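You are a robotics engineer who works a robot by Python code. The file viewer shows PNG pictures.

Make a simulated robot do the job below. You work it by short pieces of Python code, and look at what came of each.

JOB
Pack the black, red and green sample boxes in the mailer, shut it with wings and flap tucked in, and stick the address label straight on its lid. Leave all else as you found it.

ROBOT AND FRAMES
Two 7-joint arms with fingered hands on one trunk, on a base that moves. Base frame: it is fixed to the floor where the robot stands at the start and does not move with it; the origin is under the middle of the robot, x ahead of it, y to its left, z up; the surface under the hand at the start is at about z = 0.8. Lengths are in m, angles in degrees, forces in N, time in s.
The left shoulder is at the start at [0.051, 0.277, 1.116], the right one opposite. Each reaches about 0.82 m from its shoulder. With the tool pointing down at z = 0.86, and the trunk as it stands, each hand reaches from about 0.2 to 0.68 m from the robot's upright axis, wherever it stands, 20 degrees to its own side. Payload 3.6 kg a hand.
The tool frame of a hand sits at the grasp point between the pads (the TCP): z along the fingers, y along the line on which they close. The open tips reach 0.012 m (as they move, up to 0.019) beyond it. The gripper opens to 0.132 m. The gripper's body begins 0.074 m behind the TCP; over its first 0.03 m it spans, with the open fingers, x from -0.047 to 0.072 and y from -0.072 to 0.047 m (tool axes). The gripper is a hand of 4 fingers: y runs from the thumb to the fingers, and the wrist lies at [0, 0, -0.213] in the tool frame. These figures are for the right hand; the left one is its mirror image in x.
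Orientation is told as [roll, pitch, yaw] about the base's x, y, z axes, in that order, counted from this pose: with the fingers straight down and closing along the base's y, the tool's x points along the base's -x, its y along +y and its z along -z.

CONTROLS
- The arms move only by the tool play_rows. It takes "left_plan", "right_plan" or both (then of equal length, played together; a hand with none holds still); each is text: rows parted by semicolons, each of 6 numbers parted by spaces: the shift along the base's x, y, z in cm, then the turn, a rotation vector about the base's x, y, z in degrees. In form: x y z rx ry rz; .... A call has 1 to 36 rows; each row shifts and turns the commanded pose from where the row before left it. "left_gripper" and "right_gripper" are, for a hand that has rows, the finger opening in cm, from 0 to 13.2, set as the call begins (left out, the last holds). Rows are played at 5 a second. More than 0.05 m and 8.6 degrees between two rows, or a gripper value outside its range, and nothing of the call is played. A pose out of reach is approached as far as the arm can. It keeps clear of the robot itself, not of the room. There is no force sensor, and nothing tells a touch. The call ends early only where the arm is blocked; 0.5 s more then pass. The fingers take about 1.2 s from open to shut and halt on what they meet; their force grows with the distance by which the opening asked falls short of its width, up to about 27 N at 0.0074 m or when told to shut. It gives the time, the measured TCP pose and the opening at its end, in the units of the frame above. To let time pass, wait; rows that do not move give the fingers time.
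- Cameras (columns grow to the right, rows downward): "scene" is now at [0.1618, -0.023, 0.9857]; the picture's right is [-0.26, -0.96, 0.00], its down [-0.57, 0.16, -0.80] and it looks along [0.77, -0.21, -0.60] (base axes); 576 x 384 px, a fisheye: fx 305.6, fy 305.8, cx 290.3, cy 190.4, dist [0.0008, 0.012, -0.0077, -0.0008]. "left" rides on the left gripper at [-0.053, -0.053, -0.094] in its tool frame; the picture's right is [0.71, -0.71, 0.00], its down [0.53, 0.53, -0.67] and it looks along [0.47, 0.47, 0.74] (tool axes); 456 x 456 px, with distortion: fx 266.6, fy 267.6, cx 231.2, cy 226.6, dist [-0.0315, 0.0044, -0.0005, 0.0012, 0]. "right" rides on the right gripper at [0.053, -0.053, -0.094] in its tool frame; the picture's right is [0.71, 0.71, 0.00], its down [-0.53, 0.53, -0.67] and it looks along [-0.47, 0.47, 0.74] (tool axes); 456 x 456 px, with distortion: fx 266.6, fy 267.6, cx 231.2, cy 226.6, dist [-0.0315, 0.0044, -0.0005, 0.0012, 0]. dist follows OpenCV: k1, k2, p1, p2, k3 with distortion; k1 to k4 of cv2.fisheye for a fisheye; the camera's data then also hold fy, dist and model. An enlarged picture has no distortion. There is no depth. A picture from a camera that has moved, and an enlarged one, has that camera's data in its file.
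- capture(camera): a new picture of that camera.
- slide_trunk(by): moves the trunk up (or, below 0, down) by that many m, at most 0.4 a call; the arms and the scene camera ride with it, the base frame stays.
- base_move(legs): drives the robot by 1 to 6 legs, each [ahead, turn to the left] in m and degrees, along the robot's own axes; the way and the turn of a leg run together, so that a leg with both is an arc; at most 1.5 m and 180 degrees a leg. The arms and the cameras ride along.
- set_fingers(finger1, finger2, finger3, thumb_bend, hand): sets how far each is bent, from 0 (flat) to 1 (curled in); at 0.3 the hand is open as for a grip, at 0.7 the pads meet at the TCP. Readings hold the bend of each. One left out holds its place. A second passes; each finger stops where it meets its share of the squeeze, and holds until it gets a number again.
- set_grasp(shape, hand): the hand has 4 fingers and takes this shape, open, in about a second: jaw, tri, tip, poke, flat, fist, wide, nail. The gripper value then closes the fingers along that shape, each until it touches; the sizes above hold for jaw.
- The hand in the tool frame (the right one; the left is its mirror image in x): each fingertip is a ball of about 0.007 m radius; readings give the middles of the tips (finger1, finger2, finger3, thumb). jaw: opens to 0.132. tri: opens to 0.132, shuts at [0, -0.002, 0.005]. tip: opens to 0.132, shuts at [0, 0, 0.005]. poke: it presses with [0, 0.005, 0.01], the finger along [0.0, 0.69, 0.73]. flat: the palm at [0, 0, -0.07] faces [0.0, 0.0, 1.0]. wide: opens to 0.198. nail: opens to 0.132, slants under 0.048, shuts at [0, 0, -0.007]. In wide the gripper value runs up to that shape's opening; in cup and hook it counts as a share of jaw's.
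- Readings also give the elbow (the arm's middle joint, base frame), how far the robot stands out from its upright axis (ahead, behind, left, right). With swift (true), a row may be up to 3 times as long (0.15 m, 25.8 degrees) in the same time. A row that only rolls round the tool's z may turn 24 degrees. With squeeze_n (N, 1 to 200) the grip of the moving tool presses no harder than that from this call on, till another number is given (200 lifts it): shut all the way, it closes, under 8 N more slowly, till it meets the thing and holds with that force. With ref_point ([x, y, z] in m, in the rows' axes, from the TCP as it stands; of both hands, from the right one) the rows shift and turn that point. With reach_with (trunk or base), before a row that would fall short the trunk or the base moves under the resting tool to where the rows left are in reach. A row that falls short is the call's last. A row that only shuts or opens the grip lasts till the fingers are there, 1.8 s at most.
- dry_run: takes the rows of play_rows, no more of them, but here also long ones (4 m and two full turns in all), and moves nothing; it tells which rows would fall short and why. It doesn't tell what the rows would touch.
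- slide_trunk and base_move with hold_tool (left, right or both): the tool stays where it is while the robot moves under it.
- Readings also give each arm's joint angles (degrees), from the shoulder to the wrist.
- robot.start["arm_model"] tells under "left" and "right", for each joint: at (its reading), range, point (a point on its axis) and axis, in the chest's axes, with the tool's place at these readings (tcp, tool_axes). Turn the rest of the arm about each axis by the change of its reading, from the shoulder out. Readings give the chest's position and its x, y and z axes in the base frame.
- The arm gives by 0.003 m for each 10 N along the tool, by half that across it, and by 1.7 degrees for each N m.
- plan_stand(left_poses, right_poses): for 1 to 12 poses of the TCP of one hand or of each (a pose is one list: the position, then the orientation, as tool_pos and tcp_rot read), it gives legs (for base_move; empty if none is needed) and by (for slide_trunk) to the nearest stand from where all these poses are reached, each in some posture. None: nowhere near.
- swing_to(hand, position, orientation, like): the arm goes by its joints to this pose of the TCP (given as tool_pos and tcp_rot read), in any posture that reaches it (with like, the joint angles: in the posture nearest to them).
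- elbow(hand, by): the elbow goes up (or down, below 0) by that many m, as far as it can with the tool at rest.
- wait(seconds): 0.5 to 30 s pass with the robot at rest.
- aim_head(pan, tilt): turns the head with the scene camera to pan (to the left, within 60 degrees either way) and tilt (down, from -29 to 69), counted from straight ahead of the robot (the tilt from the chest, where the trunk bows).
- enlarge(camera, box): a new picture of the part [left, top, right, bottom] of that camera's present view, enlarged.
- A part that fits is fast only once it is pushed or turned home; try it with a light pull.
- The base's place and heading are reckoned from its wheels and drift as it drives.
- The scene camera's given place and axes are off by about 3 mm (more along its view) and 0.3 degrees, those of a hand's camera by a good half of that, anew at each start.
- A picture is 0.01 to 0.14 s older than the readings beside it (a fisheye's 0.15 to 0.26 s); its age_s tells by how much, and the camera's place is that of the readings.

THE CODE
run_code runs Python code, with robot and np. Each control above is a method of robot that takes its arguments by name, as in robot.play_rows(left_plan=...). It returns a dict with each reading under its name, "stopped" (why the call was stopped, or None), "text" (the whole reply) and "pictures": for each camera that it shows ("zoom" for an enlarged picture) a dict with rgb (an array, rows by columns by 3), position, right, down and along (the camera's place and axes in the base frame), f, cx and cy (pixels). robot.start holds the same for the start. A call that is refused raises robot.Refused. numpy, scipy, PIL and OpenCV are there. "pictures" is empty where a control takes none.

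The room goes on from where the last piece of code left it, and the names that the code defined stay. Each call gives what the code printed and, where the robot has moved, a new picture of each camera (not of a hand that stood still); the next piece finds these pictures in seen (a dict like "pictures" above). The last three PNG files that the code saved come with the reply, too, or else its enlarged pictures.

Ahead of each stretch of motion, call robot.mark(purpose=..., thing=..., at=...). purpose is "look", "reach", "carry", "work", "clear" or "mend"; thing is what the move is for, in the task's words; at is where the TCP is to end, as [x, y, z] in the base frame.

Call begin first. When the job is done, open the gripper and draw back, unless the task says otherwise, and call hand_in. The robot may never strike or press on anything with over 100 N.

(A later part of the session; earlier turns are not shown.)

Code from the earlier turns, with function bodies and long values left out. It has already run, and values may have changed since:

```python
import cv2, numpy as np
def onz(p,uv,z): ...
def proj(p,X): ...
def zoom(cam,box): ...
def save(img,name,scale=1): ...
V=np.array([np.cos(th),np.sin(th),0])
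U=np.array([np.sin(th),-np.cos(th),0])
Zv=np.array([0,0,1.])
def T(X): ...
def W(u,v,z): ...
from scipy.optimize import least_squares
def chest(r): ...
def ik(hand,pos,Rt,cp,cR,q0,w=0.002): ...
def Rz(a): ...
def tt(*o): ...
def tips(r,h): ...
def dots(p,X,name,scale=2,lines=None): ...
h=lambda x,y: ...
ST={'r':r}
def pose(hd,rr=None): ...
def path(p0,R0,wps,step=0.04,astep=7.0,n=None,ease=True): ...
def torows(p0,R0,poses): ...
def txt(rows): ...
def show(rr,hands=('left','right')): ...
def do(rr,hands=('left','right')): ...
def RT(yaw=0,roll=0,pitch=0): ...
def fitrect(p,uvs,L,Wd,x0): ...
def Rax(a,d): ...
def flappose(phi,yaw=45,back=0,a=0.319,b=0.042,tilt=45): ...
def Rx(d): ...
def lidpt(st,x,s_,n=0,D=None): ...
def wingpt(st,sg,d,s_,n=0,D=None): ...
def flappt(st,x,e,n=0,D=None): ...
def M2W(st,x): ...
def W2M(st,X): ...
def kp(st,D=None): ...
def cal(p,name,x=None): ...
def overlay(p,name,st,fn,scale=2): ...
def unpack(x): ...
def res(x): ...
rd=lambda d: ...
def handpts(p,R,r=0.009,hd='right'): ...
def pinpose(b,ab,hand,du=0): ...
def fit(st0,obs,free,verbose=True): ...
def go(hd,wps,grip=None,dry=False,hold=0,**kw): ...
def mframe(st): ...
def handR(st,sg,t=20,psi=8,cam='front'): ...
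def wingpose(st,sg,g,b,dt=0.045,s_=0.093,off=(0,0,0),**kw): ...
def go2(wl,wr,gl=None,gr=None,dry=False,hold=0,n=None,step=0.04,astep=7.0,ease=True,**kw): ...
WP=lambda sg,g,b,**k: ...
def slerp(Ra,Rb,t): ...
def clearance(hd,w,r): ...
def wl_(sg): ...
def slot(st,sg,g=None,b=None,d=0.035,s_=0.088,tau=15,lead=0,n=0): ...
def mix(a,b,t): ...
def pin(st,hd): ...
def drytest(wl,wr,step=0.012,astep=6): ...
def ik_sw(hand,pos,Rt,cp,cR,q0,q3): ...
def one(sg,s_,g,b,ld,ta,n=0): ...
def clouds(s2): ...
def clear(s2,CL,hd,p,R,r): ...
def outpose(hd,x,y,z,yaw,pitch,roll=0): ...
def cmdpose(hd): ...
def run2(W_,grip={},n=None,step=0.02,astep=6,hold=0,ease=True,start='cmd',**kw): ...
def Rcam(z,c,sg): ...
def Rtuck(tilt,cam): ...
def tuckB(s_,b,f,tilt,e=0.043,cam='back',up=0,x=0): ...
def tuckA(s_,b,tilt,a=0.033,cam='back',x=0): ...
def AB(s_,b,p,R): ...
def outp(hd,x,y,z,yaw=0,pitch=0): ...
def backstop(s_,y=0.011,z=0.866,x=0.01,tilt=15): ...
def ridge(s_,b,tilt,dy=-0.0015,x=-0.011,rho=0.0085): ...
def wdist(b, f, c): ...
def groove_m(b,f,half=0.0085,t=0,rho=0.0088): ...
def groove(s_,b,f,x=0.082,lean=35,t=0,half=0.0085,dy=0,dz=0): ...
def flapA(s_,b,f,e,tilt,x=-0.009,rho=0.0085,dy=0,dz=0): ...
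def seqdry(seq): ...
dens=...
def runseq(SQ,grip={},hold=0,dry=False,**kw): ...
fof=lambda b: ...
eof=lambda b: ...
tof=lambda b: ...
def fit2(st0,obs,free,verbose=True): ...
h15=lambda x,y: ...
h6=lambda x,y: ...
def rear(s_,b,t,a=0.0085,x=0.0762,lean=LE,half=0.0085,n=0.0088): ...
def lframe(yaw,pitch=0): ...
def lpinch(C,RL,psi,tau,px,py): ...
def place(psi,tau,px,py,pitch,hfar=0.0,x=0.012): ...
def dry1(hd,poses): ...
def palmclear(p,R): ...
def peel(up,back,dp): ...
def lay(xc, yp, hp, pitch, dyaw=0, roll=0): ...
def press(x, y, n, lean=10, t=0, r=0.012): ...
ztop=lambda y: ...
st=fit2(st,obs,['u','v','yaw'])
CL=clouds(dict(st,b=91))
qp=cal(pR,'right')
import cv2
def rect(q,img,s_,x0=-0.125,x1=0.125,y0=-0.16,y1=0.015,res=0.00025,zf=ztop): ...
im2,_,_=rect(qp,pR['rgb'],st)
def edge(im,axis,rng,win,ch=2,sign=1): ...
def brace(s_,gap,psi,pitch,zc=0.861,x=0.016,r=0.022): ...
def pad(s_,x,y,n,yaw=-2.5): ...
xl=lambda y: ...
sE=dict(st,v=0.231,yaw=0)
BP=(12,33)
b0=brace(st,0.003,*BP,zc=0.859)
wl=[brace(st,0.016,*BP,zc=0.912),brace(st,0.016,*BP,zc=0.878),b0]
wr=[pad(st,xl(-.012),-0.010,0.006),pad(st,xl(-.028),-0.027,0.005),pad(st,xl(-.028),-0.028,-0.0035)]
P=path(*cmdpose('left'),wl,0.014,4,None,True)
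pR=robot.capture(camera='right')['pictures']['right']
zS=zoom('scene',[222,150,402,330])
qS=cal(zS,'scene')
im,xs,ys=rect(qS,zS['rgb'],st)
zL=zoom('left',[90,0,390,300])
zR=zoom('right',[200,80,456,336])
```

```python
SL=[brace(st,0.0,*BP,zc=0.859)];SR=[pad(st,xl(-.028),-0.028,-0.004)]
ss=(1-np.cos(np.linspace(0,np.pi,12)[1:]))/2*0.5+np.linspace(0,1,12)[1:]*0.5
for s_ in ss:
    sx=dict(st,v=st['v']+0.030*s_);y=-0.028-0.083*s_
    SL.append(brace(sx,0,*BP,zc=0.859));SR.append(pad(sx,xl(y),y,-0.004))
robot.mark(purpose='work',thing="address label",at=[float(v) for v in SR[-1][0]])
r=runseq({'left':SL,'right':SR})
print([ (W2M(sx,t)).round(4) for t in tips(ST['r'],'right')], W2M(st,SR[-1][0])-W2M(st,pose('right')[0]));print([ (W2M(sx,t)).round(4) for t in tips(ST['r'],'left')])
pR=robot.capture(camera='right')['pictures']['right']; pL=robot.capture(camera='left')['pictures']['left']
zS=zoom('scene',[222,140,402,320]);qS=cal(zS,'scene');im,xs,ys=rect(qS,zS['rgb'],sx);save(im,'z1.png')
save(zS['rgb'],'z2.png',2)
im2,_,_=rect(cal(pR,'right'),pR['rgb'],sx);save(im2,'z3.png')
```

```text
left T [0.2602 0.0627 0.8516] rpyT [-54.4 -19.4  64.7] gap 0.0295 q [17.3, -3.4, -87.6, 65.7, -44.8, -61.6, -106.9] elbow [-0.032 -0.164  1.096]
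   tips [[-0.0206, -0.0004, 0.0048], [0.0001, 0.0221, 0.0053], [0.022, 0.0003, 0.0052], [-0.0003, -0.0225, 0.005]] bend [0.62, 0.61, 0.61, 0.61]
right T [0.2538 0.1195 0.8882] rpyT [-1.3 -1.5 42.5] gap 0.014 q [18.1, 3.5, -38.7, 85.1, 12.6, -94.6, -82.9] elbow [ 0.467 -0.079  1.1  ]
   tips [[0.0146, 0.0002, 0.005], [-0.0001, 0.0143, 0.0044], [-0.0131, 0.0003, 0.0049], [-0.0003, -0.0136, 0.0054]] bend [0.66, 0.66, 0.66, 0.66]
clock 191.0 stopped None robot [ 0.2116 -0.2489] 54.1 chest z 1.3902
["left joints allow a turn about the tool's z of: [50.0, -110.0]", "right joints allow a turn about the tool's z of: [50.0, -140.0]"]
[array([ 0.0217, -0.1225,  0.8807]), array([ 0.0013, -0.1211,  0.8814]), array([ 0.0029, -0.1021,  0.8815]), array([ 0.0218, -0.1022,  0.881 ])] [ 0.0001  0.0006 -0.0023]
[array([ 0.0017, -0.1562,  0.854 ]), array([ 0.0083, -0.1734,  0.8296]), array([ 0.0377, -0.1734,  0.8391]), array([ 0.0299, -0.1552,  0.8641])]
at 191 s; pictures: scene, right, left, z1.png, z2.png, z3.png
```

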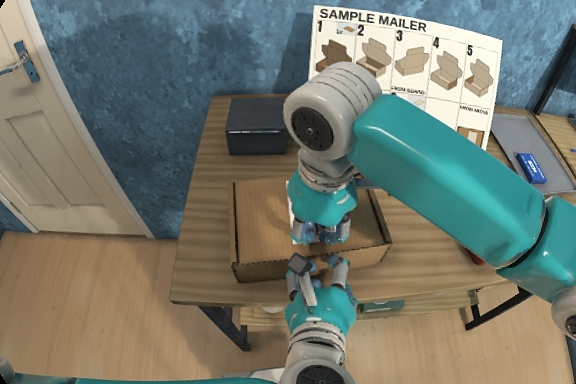

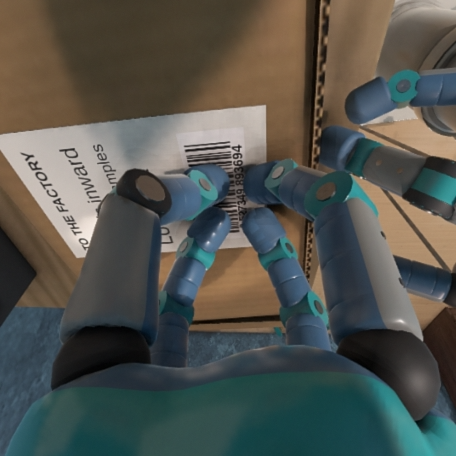

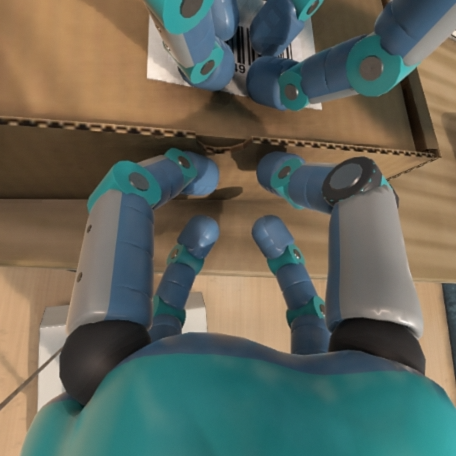

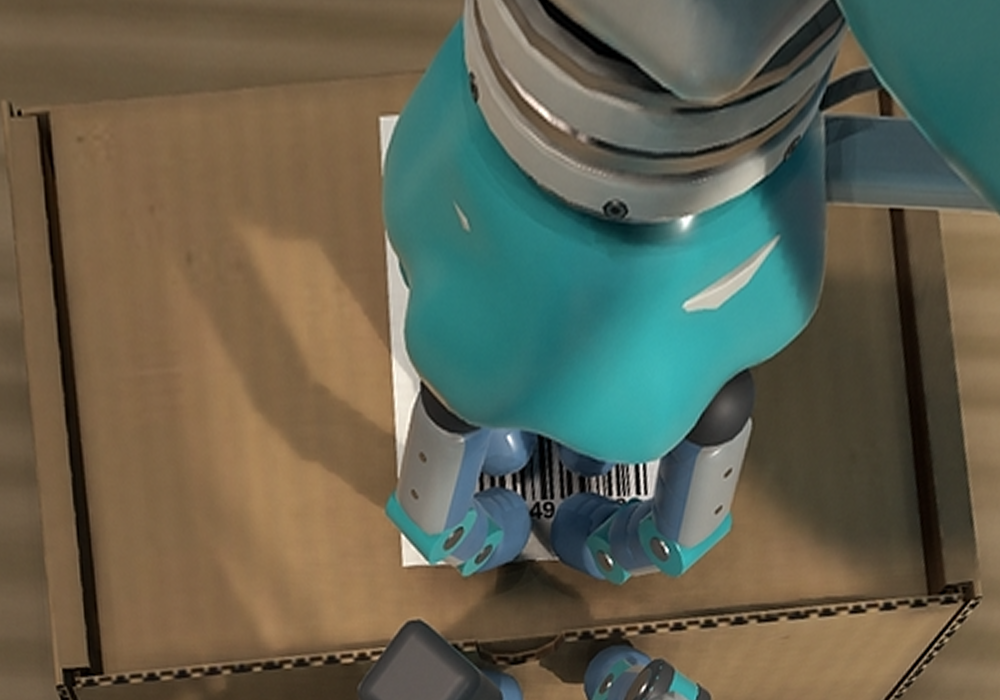

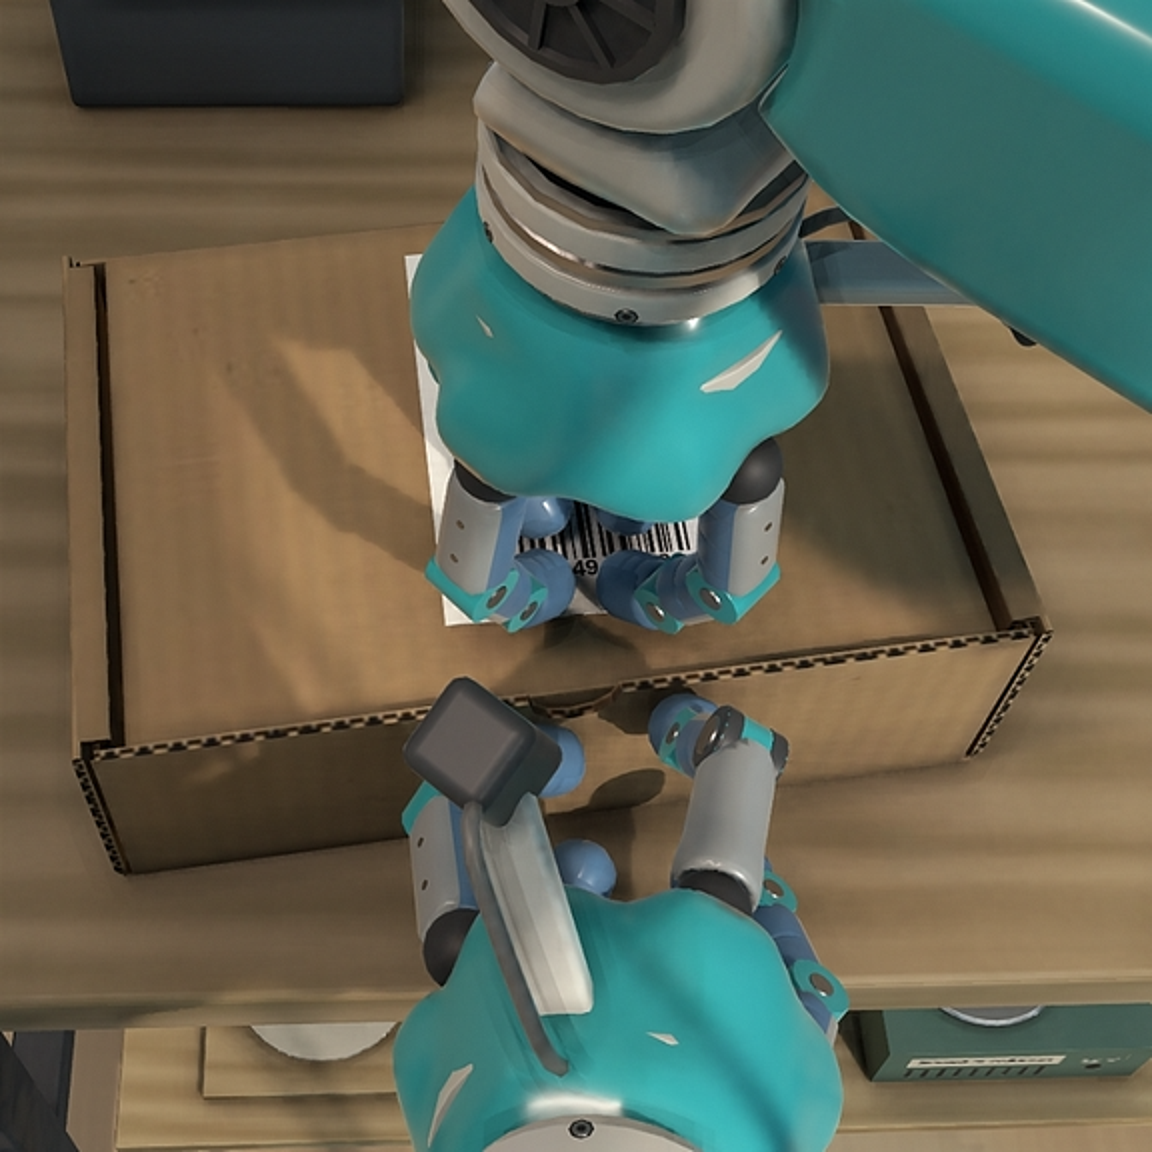

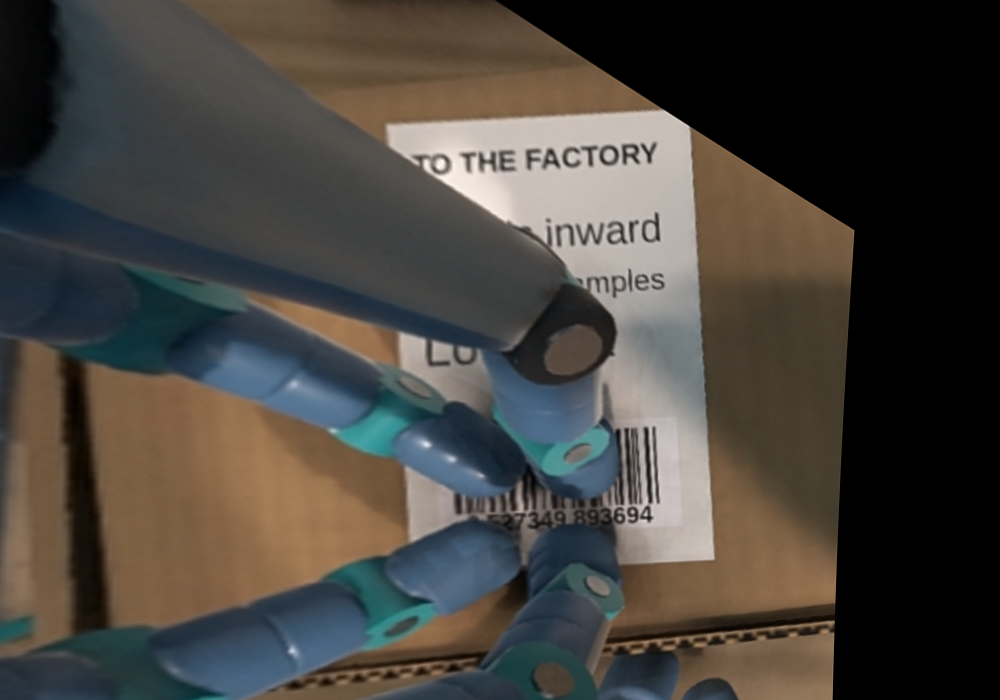

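```python
pts=[('BL',h(64,260)),('FL',h(73,762)),('FbL',h(123,876)),('FR',h(1053,631)),('FbR',h(971,757))]
st=fit2(dict(sx,yaw=5),[(zS,'scene',pts)],['u','v','yaw']);o,Rm=mframe(st);Xm,Ym=Rm[:,0],Rm[:,1];CL=clouds(dict(st,b=91))
print([ (W2M(st,t)).round(4) for t in tips(ST['r'],'right')]);print([ (W2M(st,t)).round(4) for t in tips(ST['r'],'left')])
im,xs,ys=rect(qS,zS['rgb'],st);save(im,'z1.png')
print([W2M(st,onz(qS,h(*p),0.8795)).round(4)[:2] for p in((405,256),(444,625))])
Lc=cmdpose('left')
seq=[(Lc,pad(st,xl(-.09),-0.09,0.01)),(Lc,pad(st,xl(-.047),-0.047,0.008)),(Lc,pad(st,xl(-.047),-0.047,-0.003)),(Lc,pad(st,xl(-.093),-0.093,-0.003))]
print(seqdry(seq))
pr_=seq[-1][1];XL,rl=dens(handpts(*Lc,0.022,'left'),*Lc);XR,rr=dens(handpts(*pr_,0.04,'right'),*pr_);print((np.linalg.norm(XL[:,None]-XR[None],axis=2)-rl[:,None]-rr[None]).min())
```

```text
{'u': 0.2321, 'v': 0.2307, 'yaw': 5.6807, 'b': 90.0, 'f': 90.0, 'gL': 88.0, 'gR': 88.0, 'dz': 0.0021} [-0.6  0.7 -0.5 -0.4 -0.7 -0.5  1.  -0.1  1.3 -0.1]
[array([ 0.0192, -0.1244,  0.8807]), array([-0.0009, -0.1211,  0.8814]), array([ 0.0025, -0.1023,  0.8815]), array([ 0.0213, -0.1042,  0.881 ])]
[array([-0.004, -0.156,  0.854]), array([ 0.001 , -0.1737,  0.8296]), array([ 0.0302, -0.1766,  0.8391]), array([ 0.0242, -0.1577,  0.8641])]
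[array([-0.0218, -0.0111]), array([-0.0276, -0.1252])]
['every row is in reach']
0.022452701942474097
at 191 s; pictures: scene, z1.png
```

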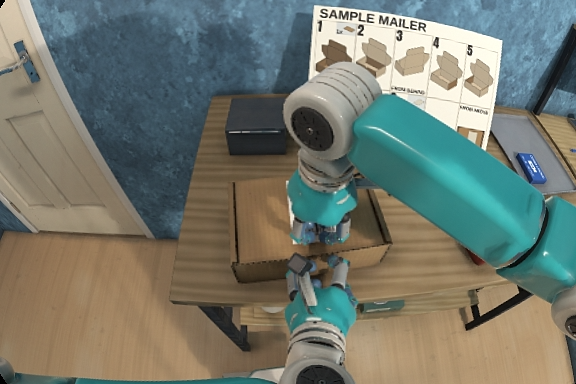

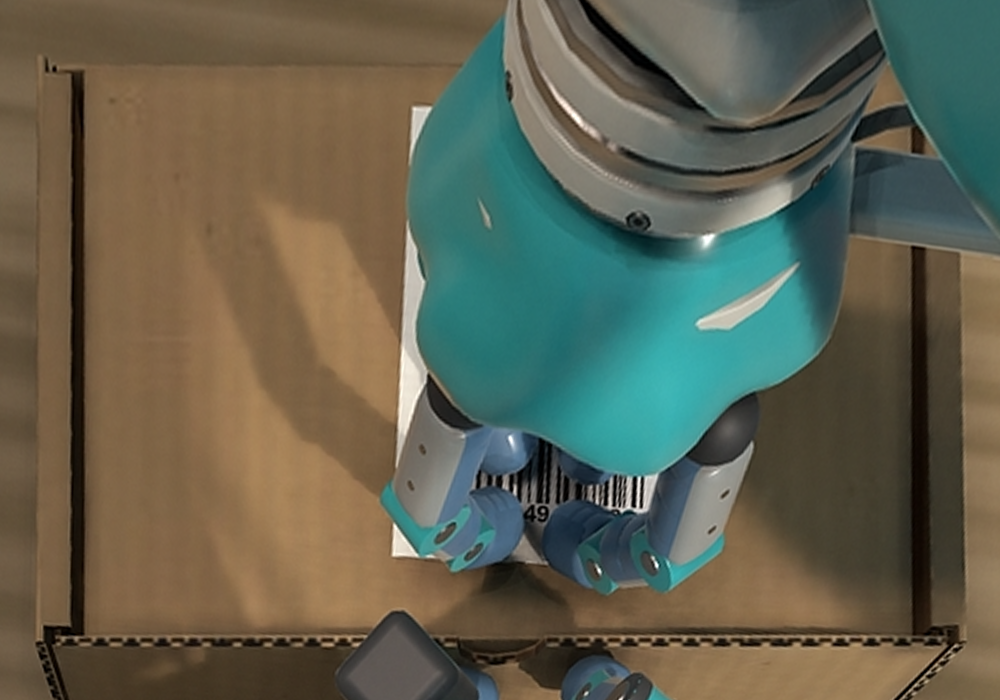

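```python
xl=lambda y:0.0160+0.048*(y+0.0135)
pc,Rc=cmdpose('right')
robot.mark(purpose='work',thing="address label",at=[float(v) for v in pad(st,xl(-.092),-0.092,-0.0035)[0]])
SR=[pad(st,xl(y),y,n) for y,n in((-0.109,0.004),(-0.098,0.011),(-0.080,0.014),(-0.062,0.013),(-0.051,0.009),(-0.047,0.003),(-0.0465,-0.002),(-0.0465,-0.0038),(-0.051,-0.0038),(-0.059,-0.0038),(-0.068,-0.0038),(-0.077,-0.0038),(-0.085,-0.0038),(-0.090,-0.0038),(-0.092,-0.0038))]
r=runseq({'right':SR},grip={'right':6.4})
print([ (W2M(st,t)).round(4) for t in tips(ST['r'],'right')], W2M(st,SR[-1][0])-W2M(st,pose('right')[0]))
pR=robot.capture(camera='right')['pictures']['right']; pL=robot.capture(camera='left')['pictures']['left']
zS=zoom('scene',[222,140,402,320]);qS=cal(zS,'scene');save(zS['rgb'],'z2.png',2)
save(pL['rgb'],'z1.png',2);save(pR['rgb'],'z3.png',2)
```

```text
right T [0.2522 0.1419 0.8887] rpyT [-0.7 -1.6 48.1] gap 0.0651 q [21.6, 3.7, -37.8, 80.7, 15.4, -92.7, -89.2] elbow [ 0.47  -0.061  1.11 ]
   tips [[0.0386, 0.0, 0.0049], [0.0001, 0.0378, 0.0059], [-0.0404, 0.0003, 0.005], [0.0001, -0.039, 0.005]] bend [0.51, 0.51, 0.5, 0.5]
clock 194.3 stopped None robot [ 0.2116 -0.2489] 54.1 chest z 1.3892
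["right joints allow a turn about the tool's z of: [60.0, -120.0]"]
[array([ 0.0372, -0.1187,  0.8806]), array([-0.0167, -0.1157,  0.8802]), array([-0.0163, -0.0606,  0.8827]), array([ 0.04  , -0.064 ,  0.8821])] [ 0.001  -0.0018 -0.002 ]
at 194 s; pictures: scene, right, z2.png, z1.png, z3.png
```

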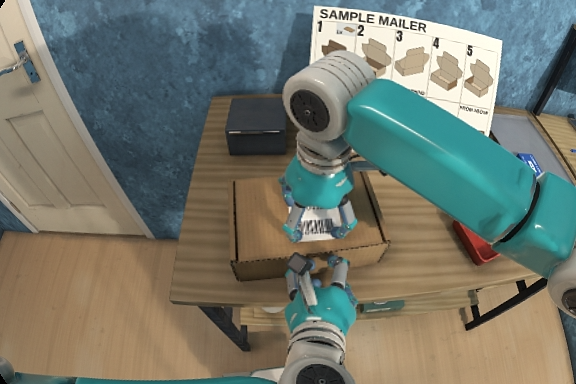

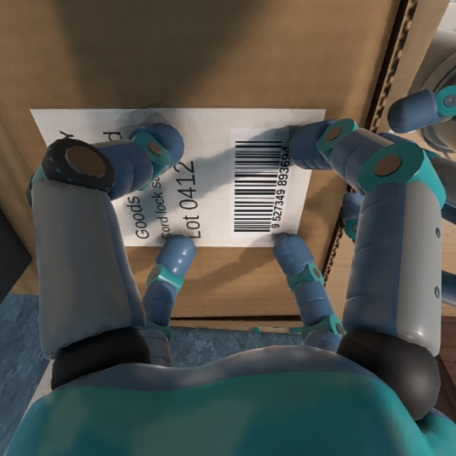

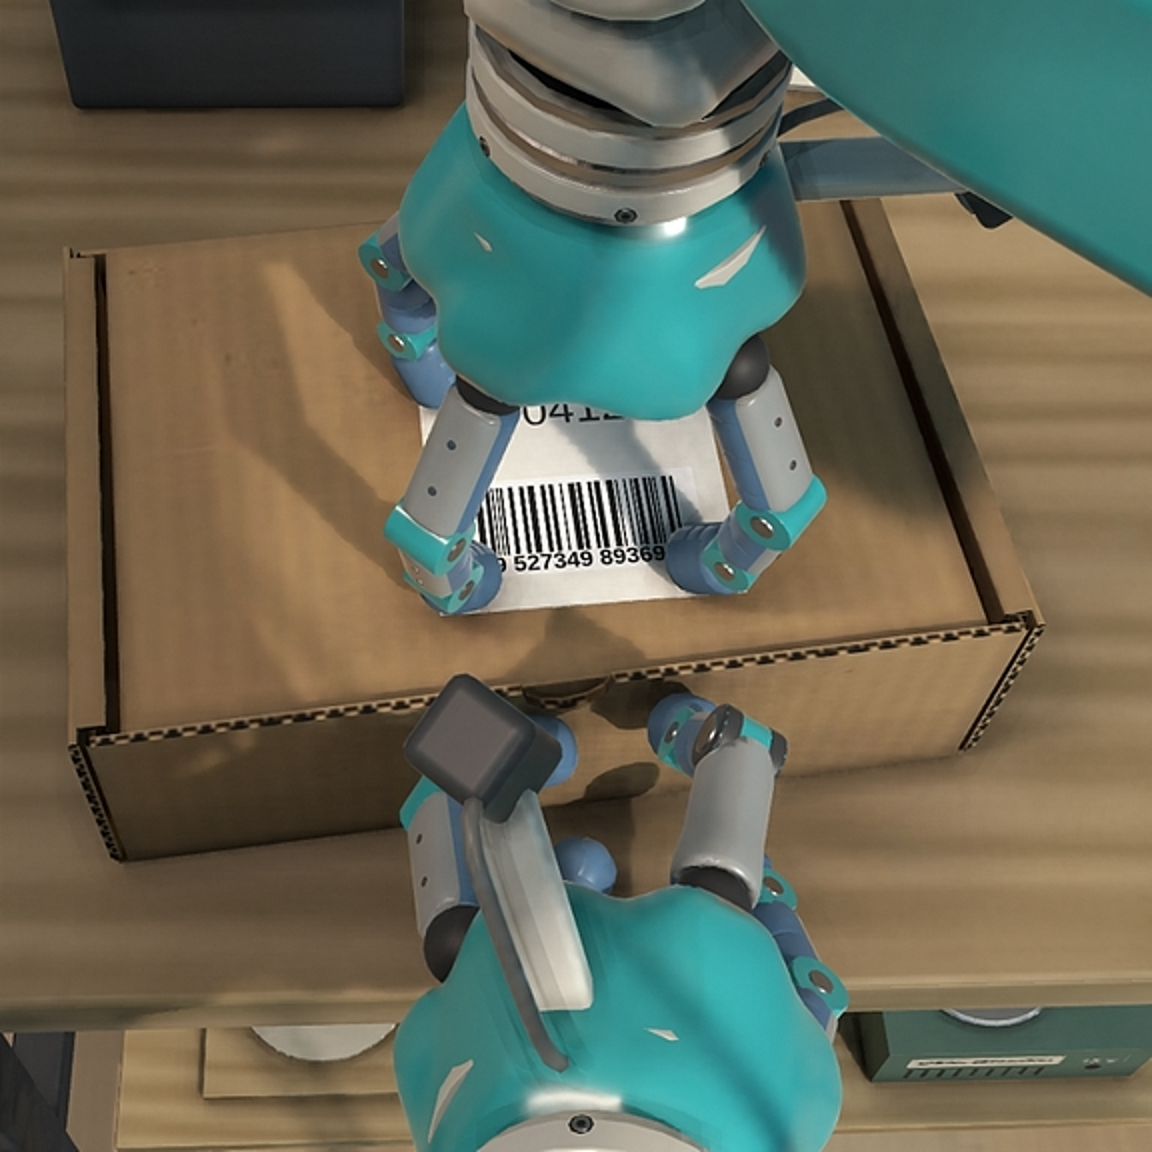

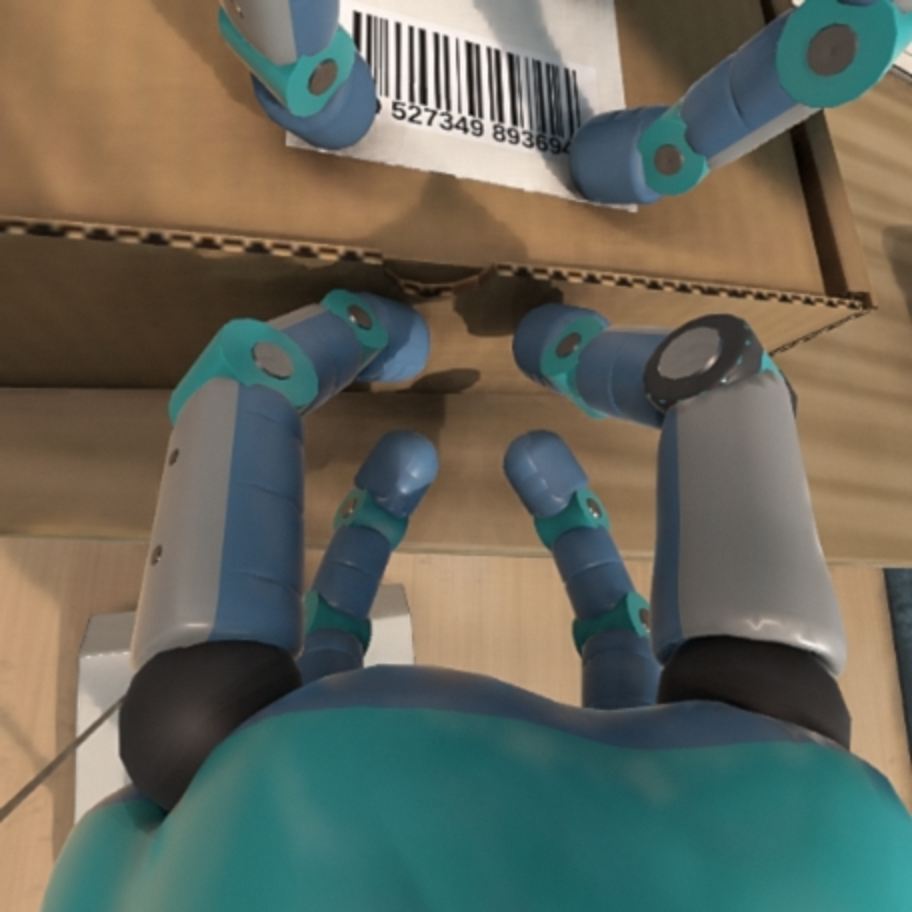

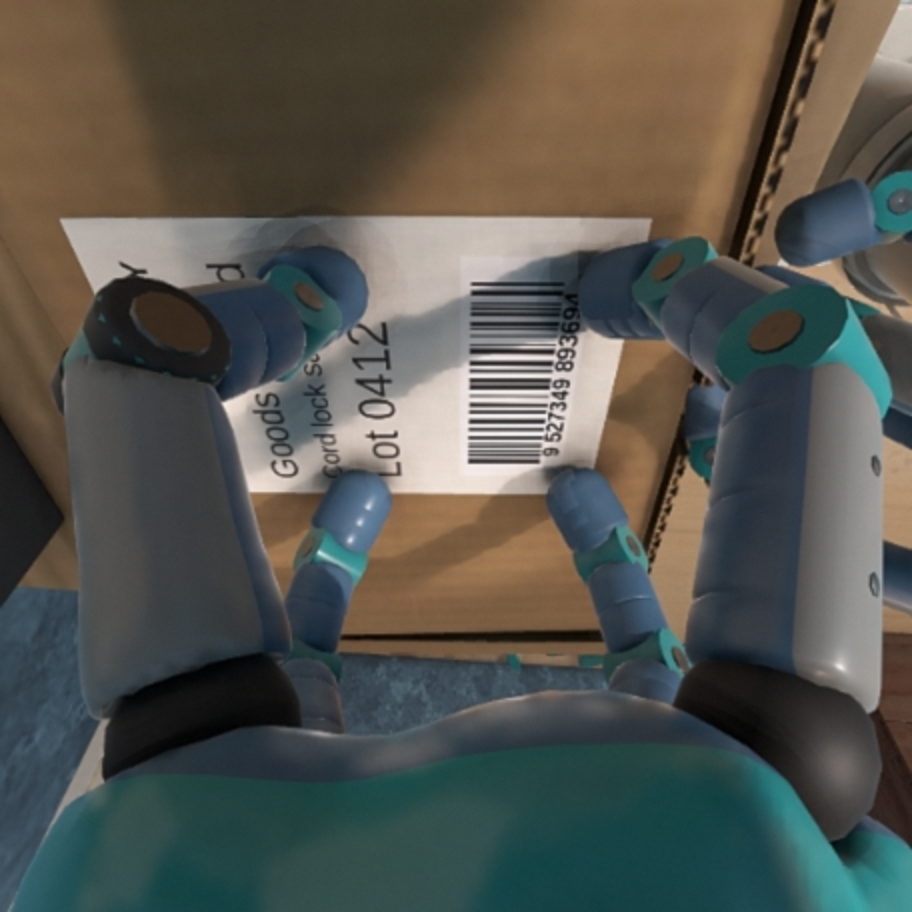

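```python
pl0,Rl0=cmdpose('left');pr0,Rr0=cmdpose('right')
wl=[(pl0-0.028*V+0.012*Zv-0.012*U,Rl0),(W(0.16,0.0,0.93),Rl0),(W(0.04,-0.01,0.99),Rl0)]
wr=[(pr0+0.04*Zv,Rr0),(W(0.36,0.11,1.0),Rr0),(W(0.47,0.06,1.03),Rr0)]
run2({'left':wl,'right':wr},step=0.025,ease=False,dry=True)
P=path(pl0,Rl0,wl,0.025,6,None,False);print([min(clear(st,CL,'left',*q,0.042).values()) for q in P])
robot.mark(purpose='clear',thing="mailer",at=[float(v) for v in wr[-1][0]])
r=run2({'left':wl,'right':wr},grip={'left':7.0,'right':10.0},step=0.025,ease=False)
zS=zoom('scene',[222,140,402,320]);qS=cal(zS,'scene');save(zS['rgb'],'z2.png',2)
pS=robot.capture(camera='scene')['pictures']['scene'];save(pS['rgb'],'z1.png',2)
```

```text
12 every row is in reach
left fingertips at the last pose, as now bent (base frame): [[0.392, -0.17, 0.994], [0.386, -0.19, 0.97], [0.408, -0.209, 0.98], [0.415, -0.19, 1.004]]
right fingertips at the last pose, as now bent (base frame): [[0.767, -0.466, 1.024], [0.725, -0.432, 1.024], [0.759, -0.388, 1.025], [0.802, -0.424, 1.025]]
[np.float64(12.9), np.float64(24.8), np.float64(35.6), np.float64(47.2), np.float64(59.3), np.float64(71.5), np.float64(85.9), np.float64(97.5), np.float64(110.2), np.float64(117.4), np.float64(127.4), np.float64(139.8)]
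left T [ 0.0376 -0.0099  0.9903] rpyT [-54.5 -19.2  64.5] gap 0.069 q [14.6, 46.1, -90.7, 131.3, -43.5, -74.8, -116.8] elbow [-0.283 -0.202  1.162]
   tips [[-0.0408, -0.0004, 0.0057], [0.0, 0.0426, 0.0049], [0.0423, 0.0, 0.0055], [0.0001, -0.0423, 0.0058]] bend [0.49, 0.49, 0.49, 0.49]
right T [0.4684 0.0591 1.0293] rpyT [-0.7 -1.3 48.1] gap 0.1001 q [12.7, 54.5, -34.7, 133.9, 51.2, -99.7, -73.6] elbow [ 0.722 -0.089  1.209]
   tips [[0.0563, 0.0003, 0.0068], [0.0005, 0.0575, 0.0062], [-0.0574, -0.0002, 0.0057], [-0.0005, -0.0572, 0.0045]] bend [0.39, 0.4, 0.4, 0.4]
clock 197.1 stopped None robot [ 0.2116 -0.2489] 54.1 chest z 1.3904
["left joints allow a turn about the tool's z of: [110.0, -300.0]", "right joints allow a turn about the tool's z of: [260.0, -110.0]"]
at 197 s; pictures: scene, right, left, z2.png, z1.png
```

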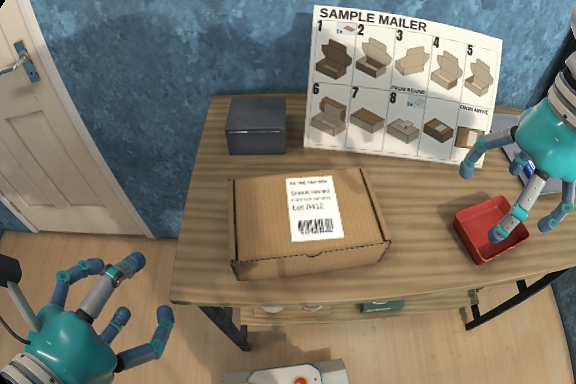

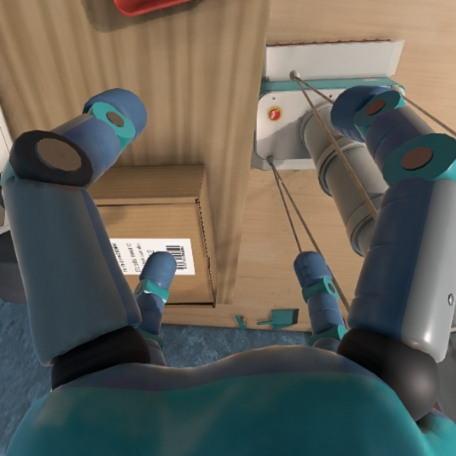

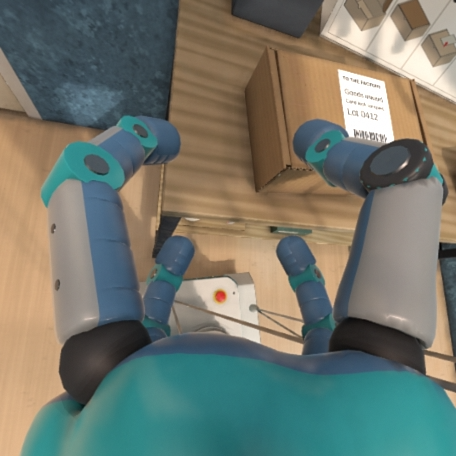

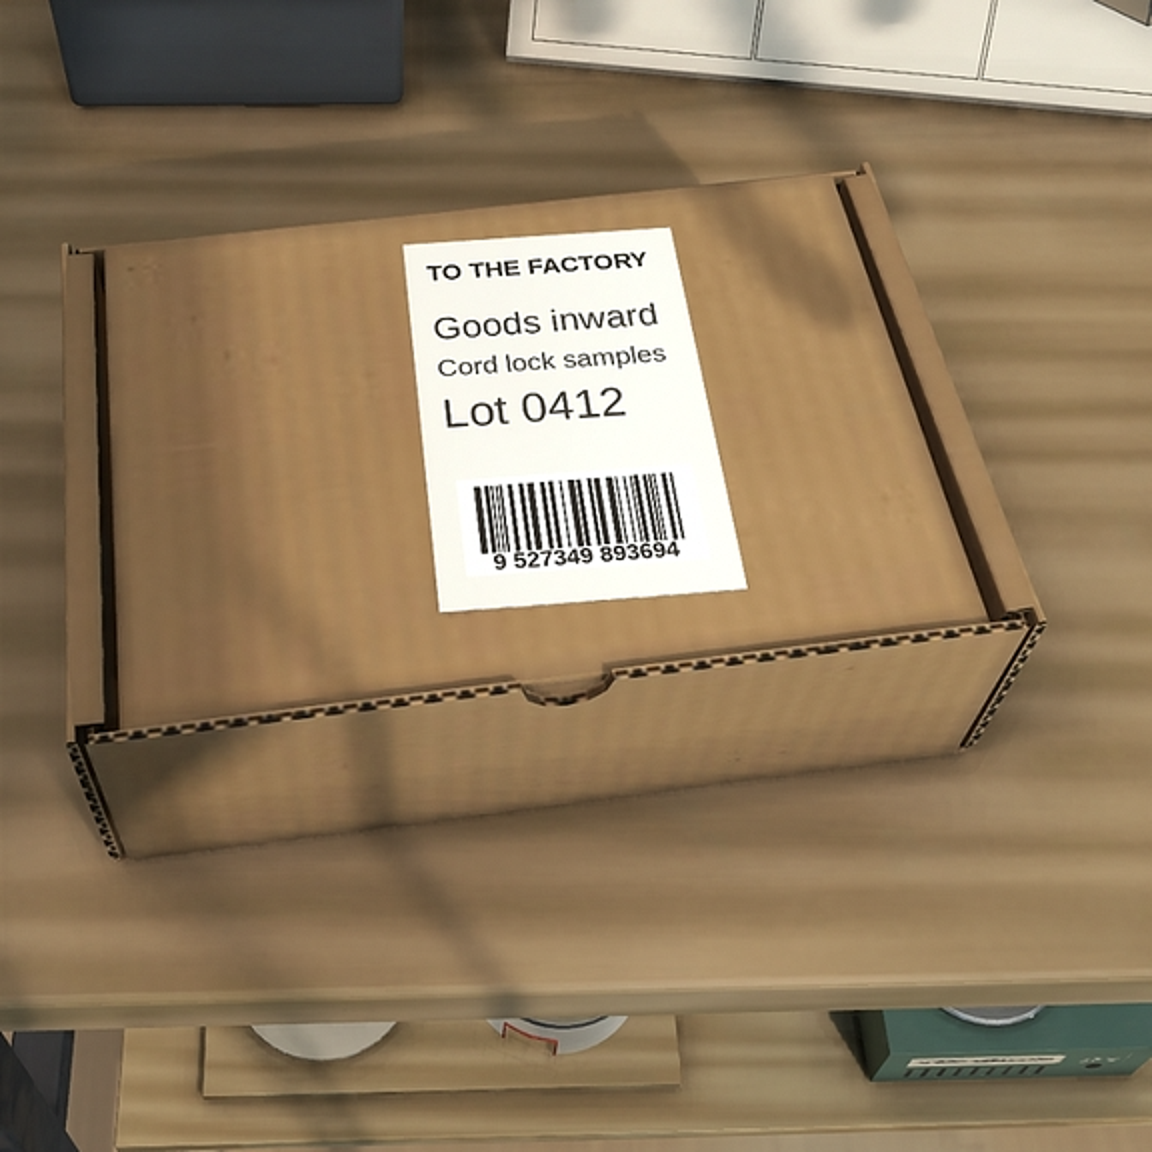

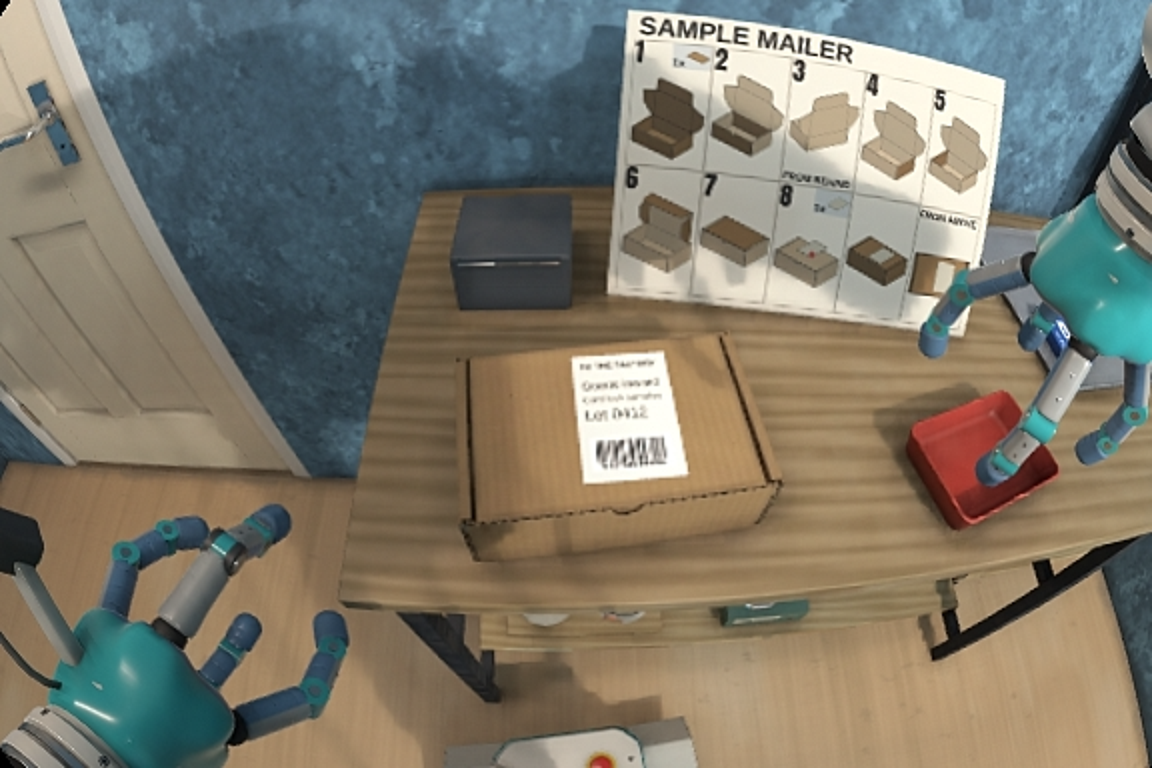

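```python
pts=[('BL',h(63,247)),('BR',h(869,166)),('FL',h(68,744)),('FbL',h(118,859)),('FR',h(1046,623)),('FbR',h(963,750))]
st=fit2(st,[(zS,'scene',pts)],['u','v','yaw'])
im,xs,ys=rect(qS,zS['rgb'],st);save(im,'z1.png')
print('label L',edge(im,'v',(-0.12,-0.018),(-0.032,-0.017)),'R',edge(im,'v',(-0.12,-0.02),(0.043,0.06),sign=-1),'far',edge(im,'h',(-0.017,0.05),(-0.017,-0.008),sign=1),'near',edge(im,'h',(-0.022,0.044),(-0.133,-0.121),sign=-1))
print('lid L',edge(im,'v',(-0.135,-0.01),(-0.108,-0.1),0,1),'lid R',edge(im,'v',(-0.135,-0.01),(0.1,0.108),0,-1))
z_a=zoom('right',[100,170,250,320]);save(z_a['rgb'],'z2.png',2)
z_b=zoom('right',[220,275,320,375]);save(z_b['rgb'],'z3.png',2)
pR=robot.capture(camera='right')['pictures']['right']
for uv in((280,318),(241,322)):
    X=onz(cal(pR,'right'),uv,0.02);print(X.round(2),T(X).round(2))
    for nm in ['S0','R0','S1','R1','L1','S2','R2','L2','S3','R3','L3']:
        p=globals()[nm];d=(X-np.array(p['position']));
        if d@np.array(p['along'])/np.linalg.norm(d)>0.5: print('   ',nm,proj(p,X)[0].round(0),p['rgb'].shape)
```

```text
{'u': 0.2316, 'v': 0.2341, 'yaw': 5.2415, 'b': 90.0, 'f': 90.0, 'gL': 88.0, 'gR': 88.0, 'dz': 0.0021} [-0.7  0.8  0.9  0.4 -0.9 -0.3 -0.9 -0.2  0.4 -0.5  1.4 -0.5]
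label L (np.float64(-2.59), np.float64(-0.0244), 0.02) R (np.float64(-2.64), np.float64(0.0506), 0.01) far (np.float64(-2.73), np.float64(-0.0132), 0.03) near (np.float64(-2.66), np.float64(-0.1258), 0.04)
lid L (np.float64(0.09), np.float64(-0.1038), 0.03) lid R (np.float64(0.04), np.float64(0.1032), 0.02)
[-0.98  0.49  0.02] [-1.44 -0.43  0.02]
    L1 [353. 230.] (456, 456, 3)
    R2 [501. 242.] (456, 456, 3)
    L2 [114. 264.] (456, 456, 3)
    R3 [528. 274.] (456, 456, 3)
    L3 [106. 280.] (456, 456, 3)
[-0.84  0.78  0.02] [-1.53 -0.12  0.02]
    L1 [307. 242.] (456, 456, 3)
    R2 [457. 267.] (456, 456, 3)
    L2 [ 72. 249.] (456, 456, 3)
    R3 [478. 297.] (456, 456, 3)
    L3 [ 61. 266.] (456, 456, 3)
at 197 s; pictures: z1.png, z2.png, z3.png
```

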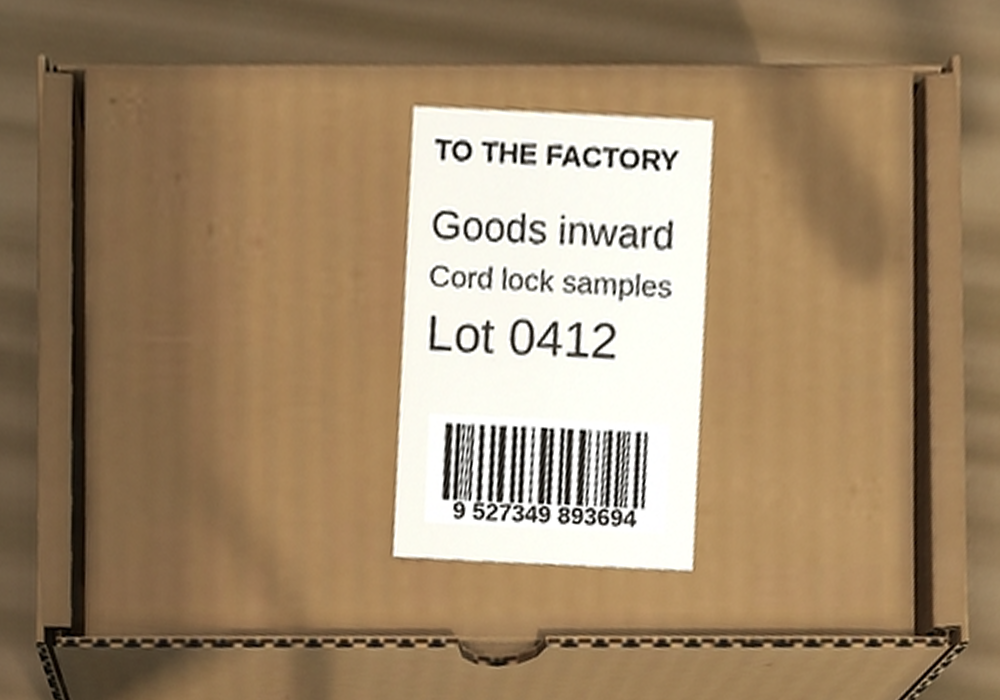

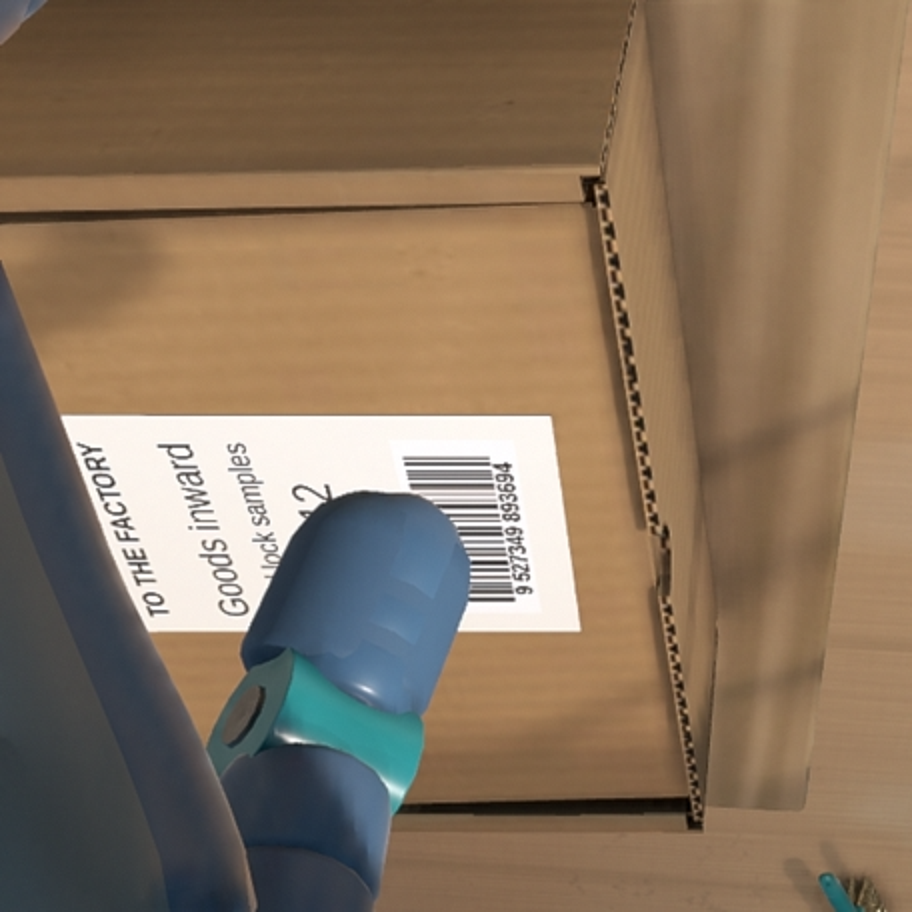

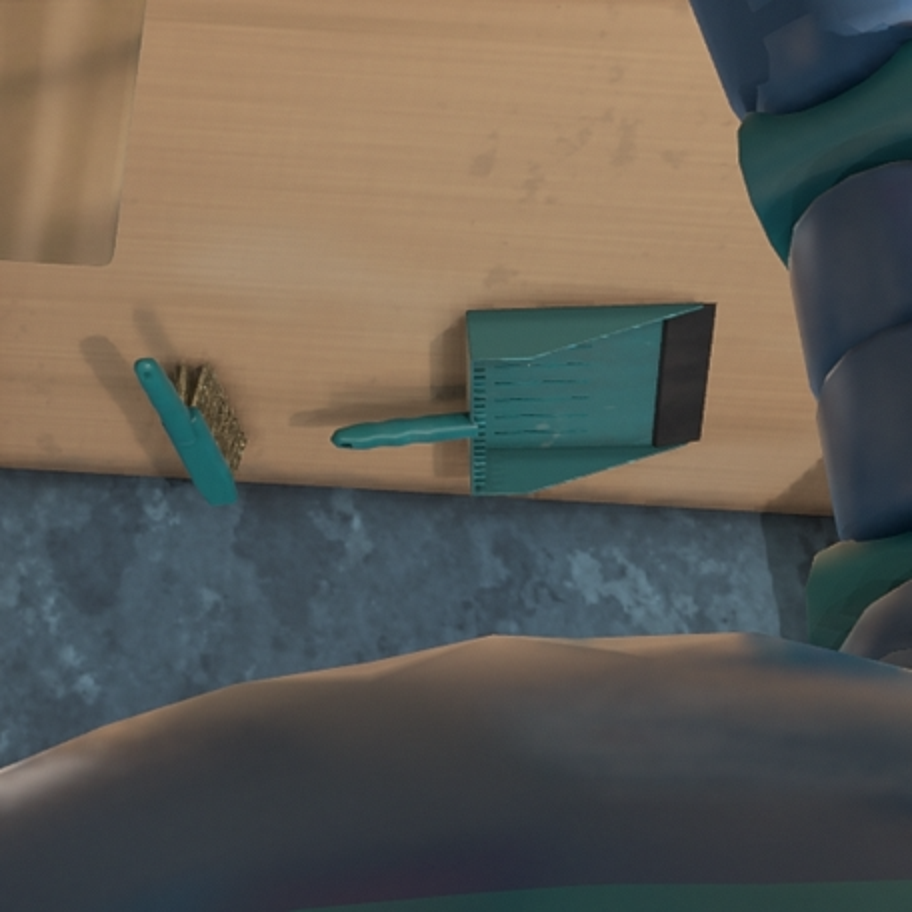

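Request:
hand_in()

```text
Handed in.
```

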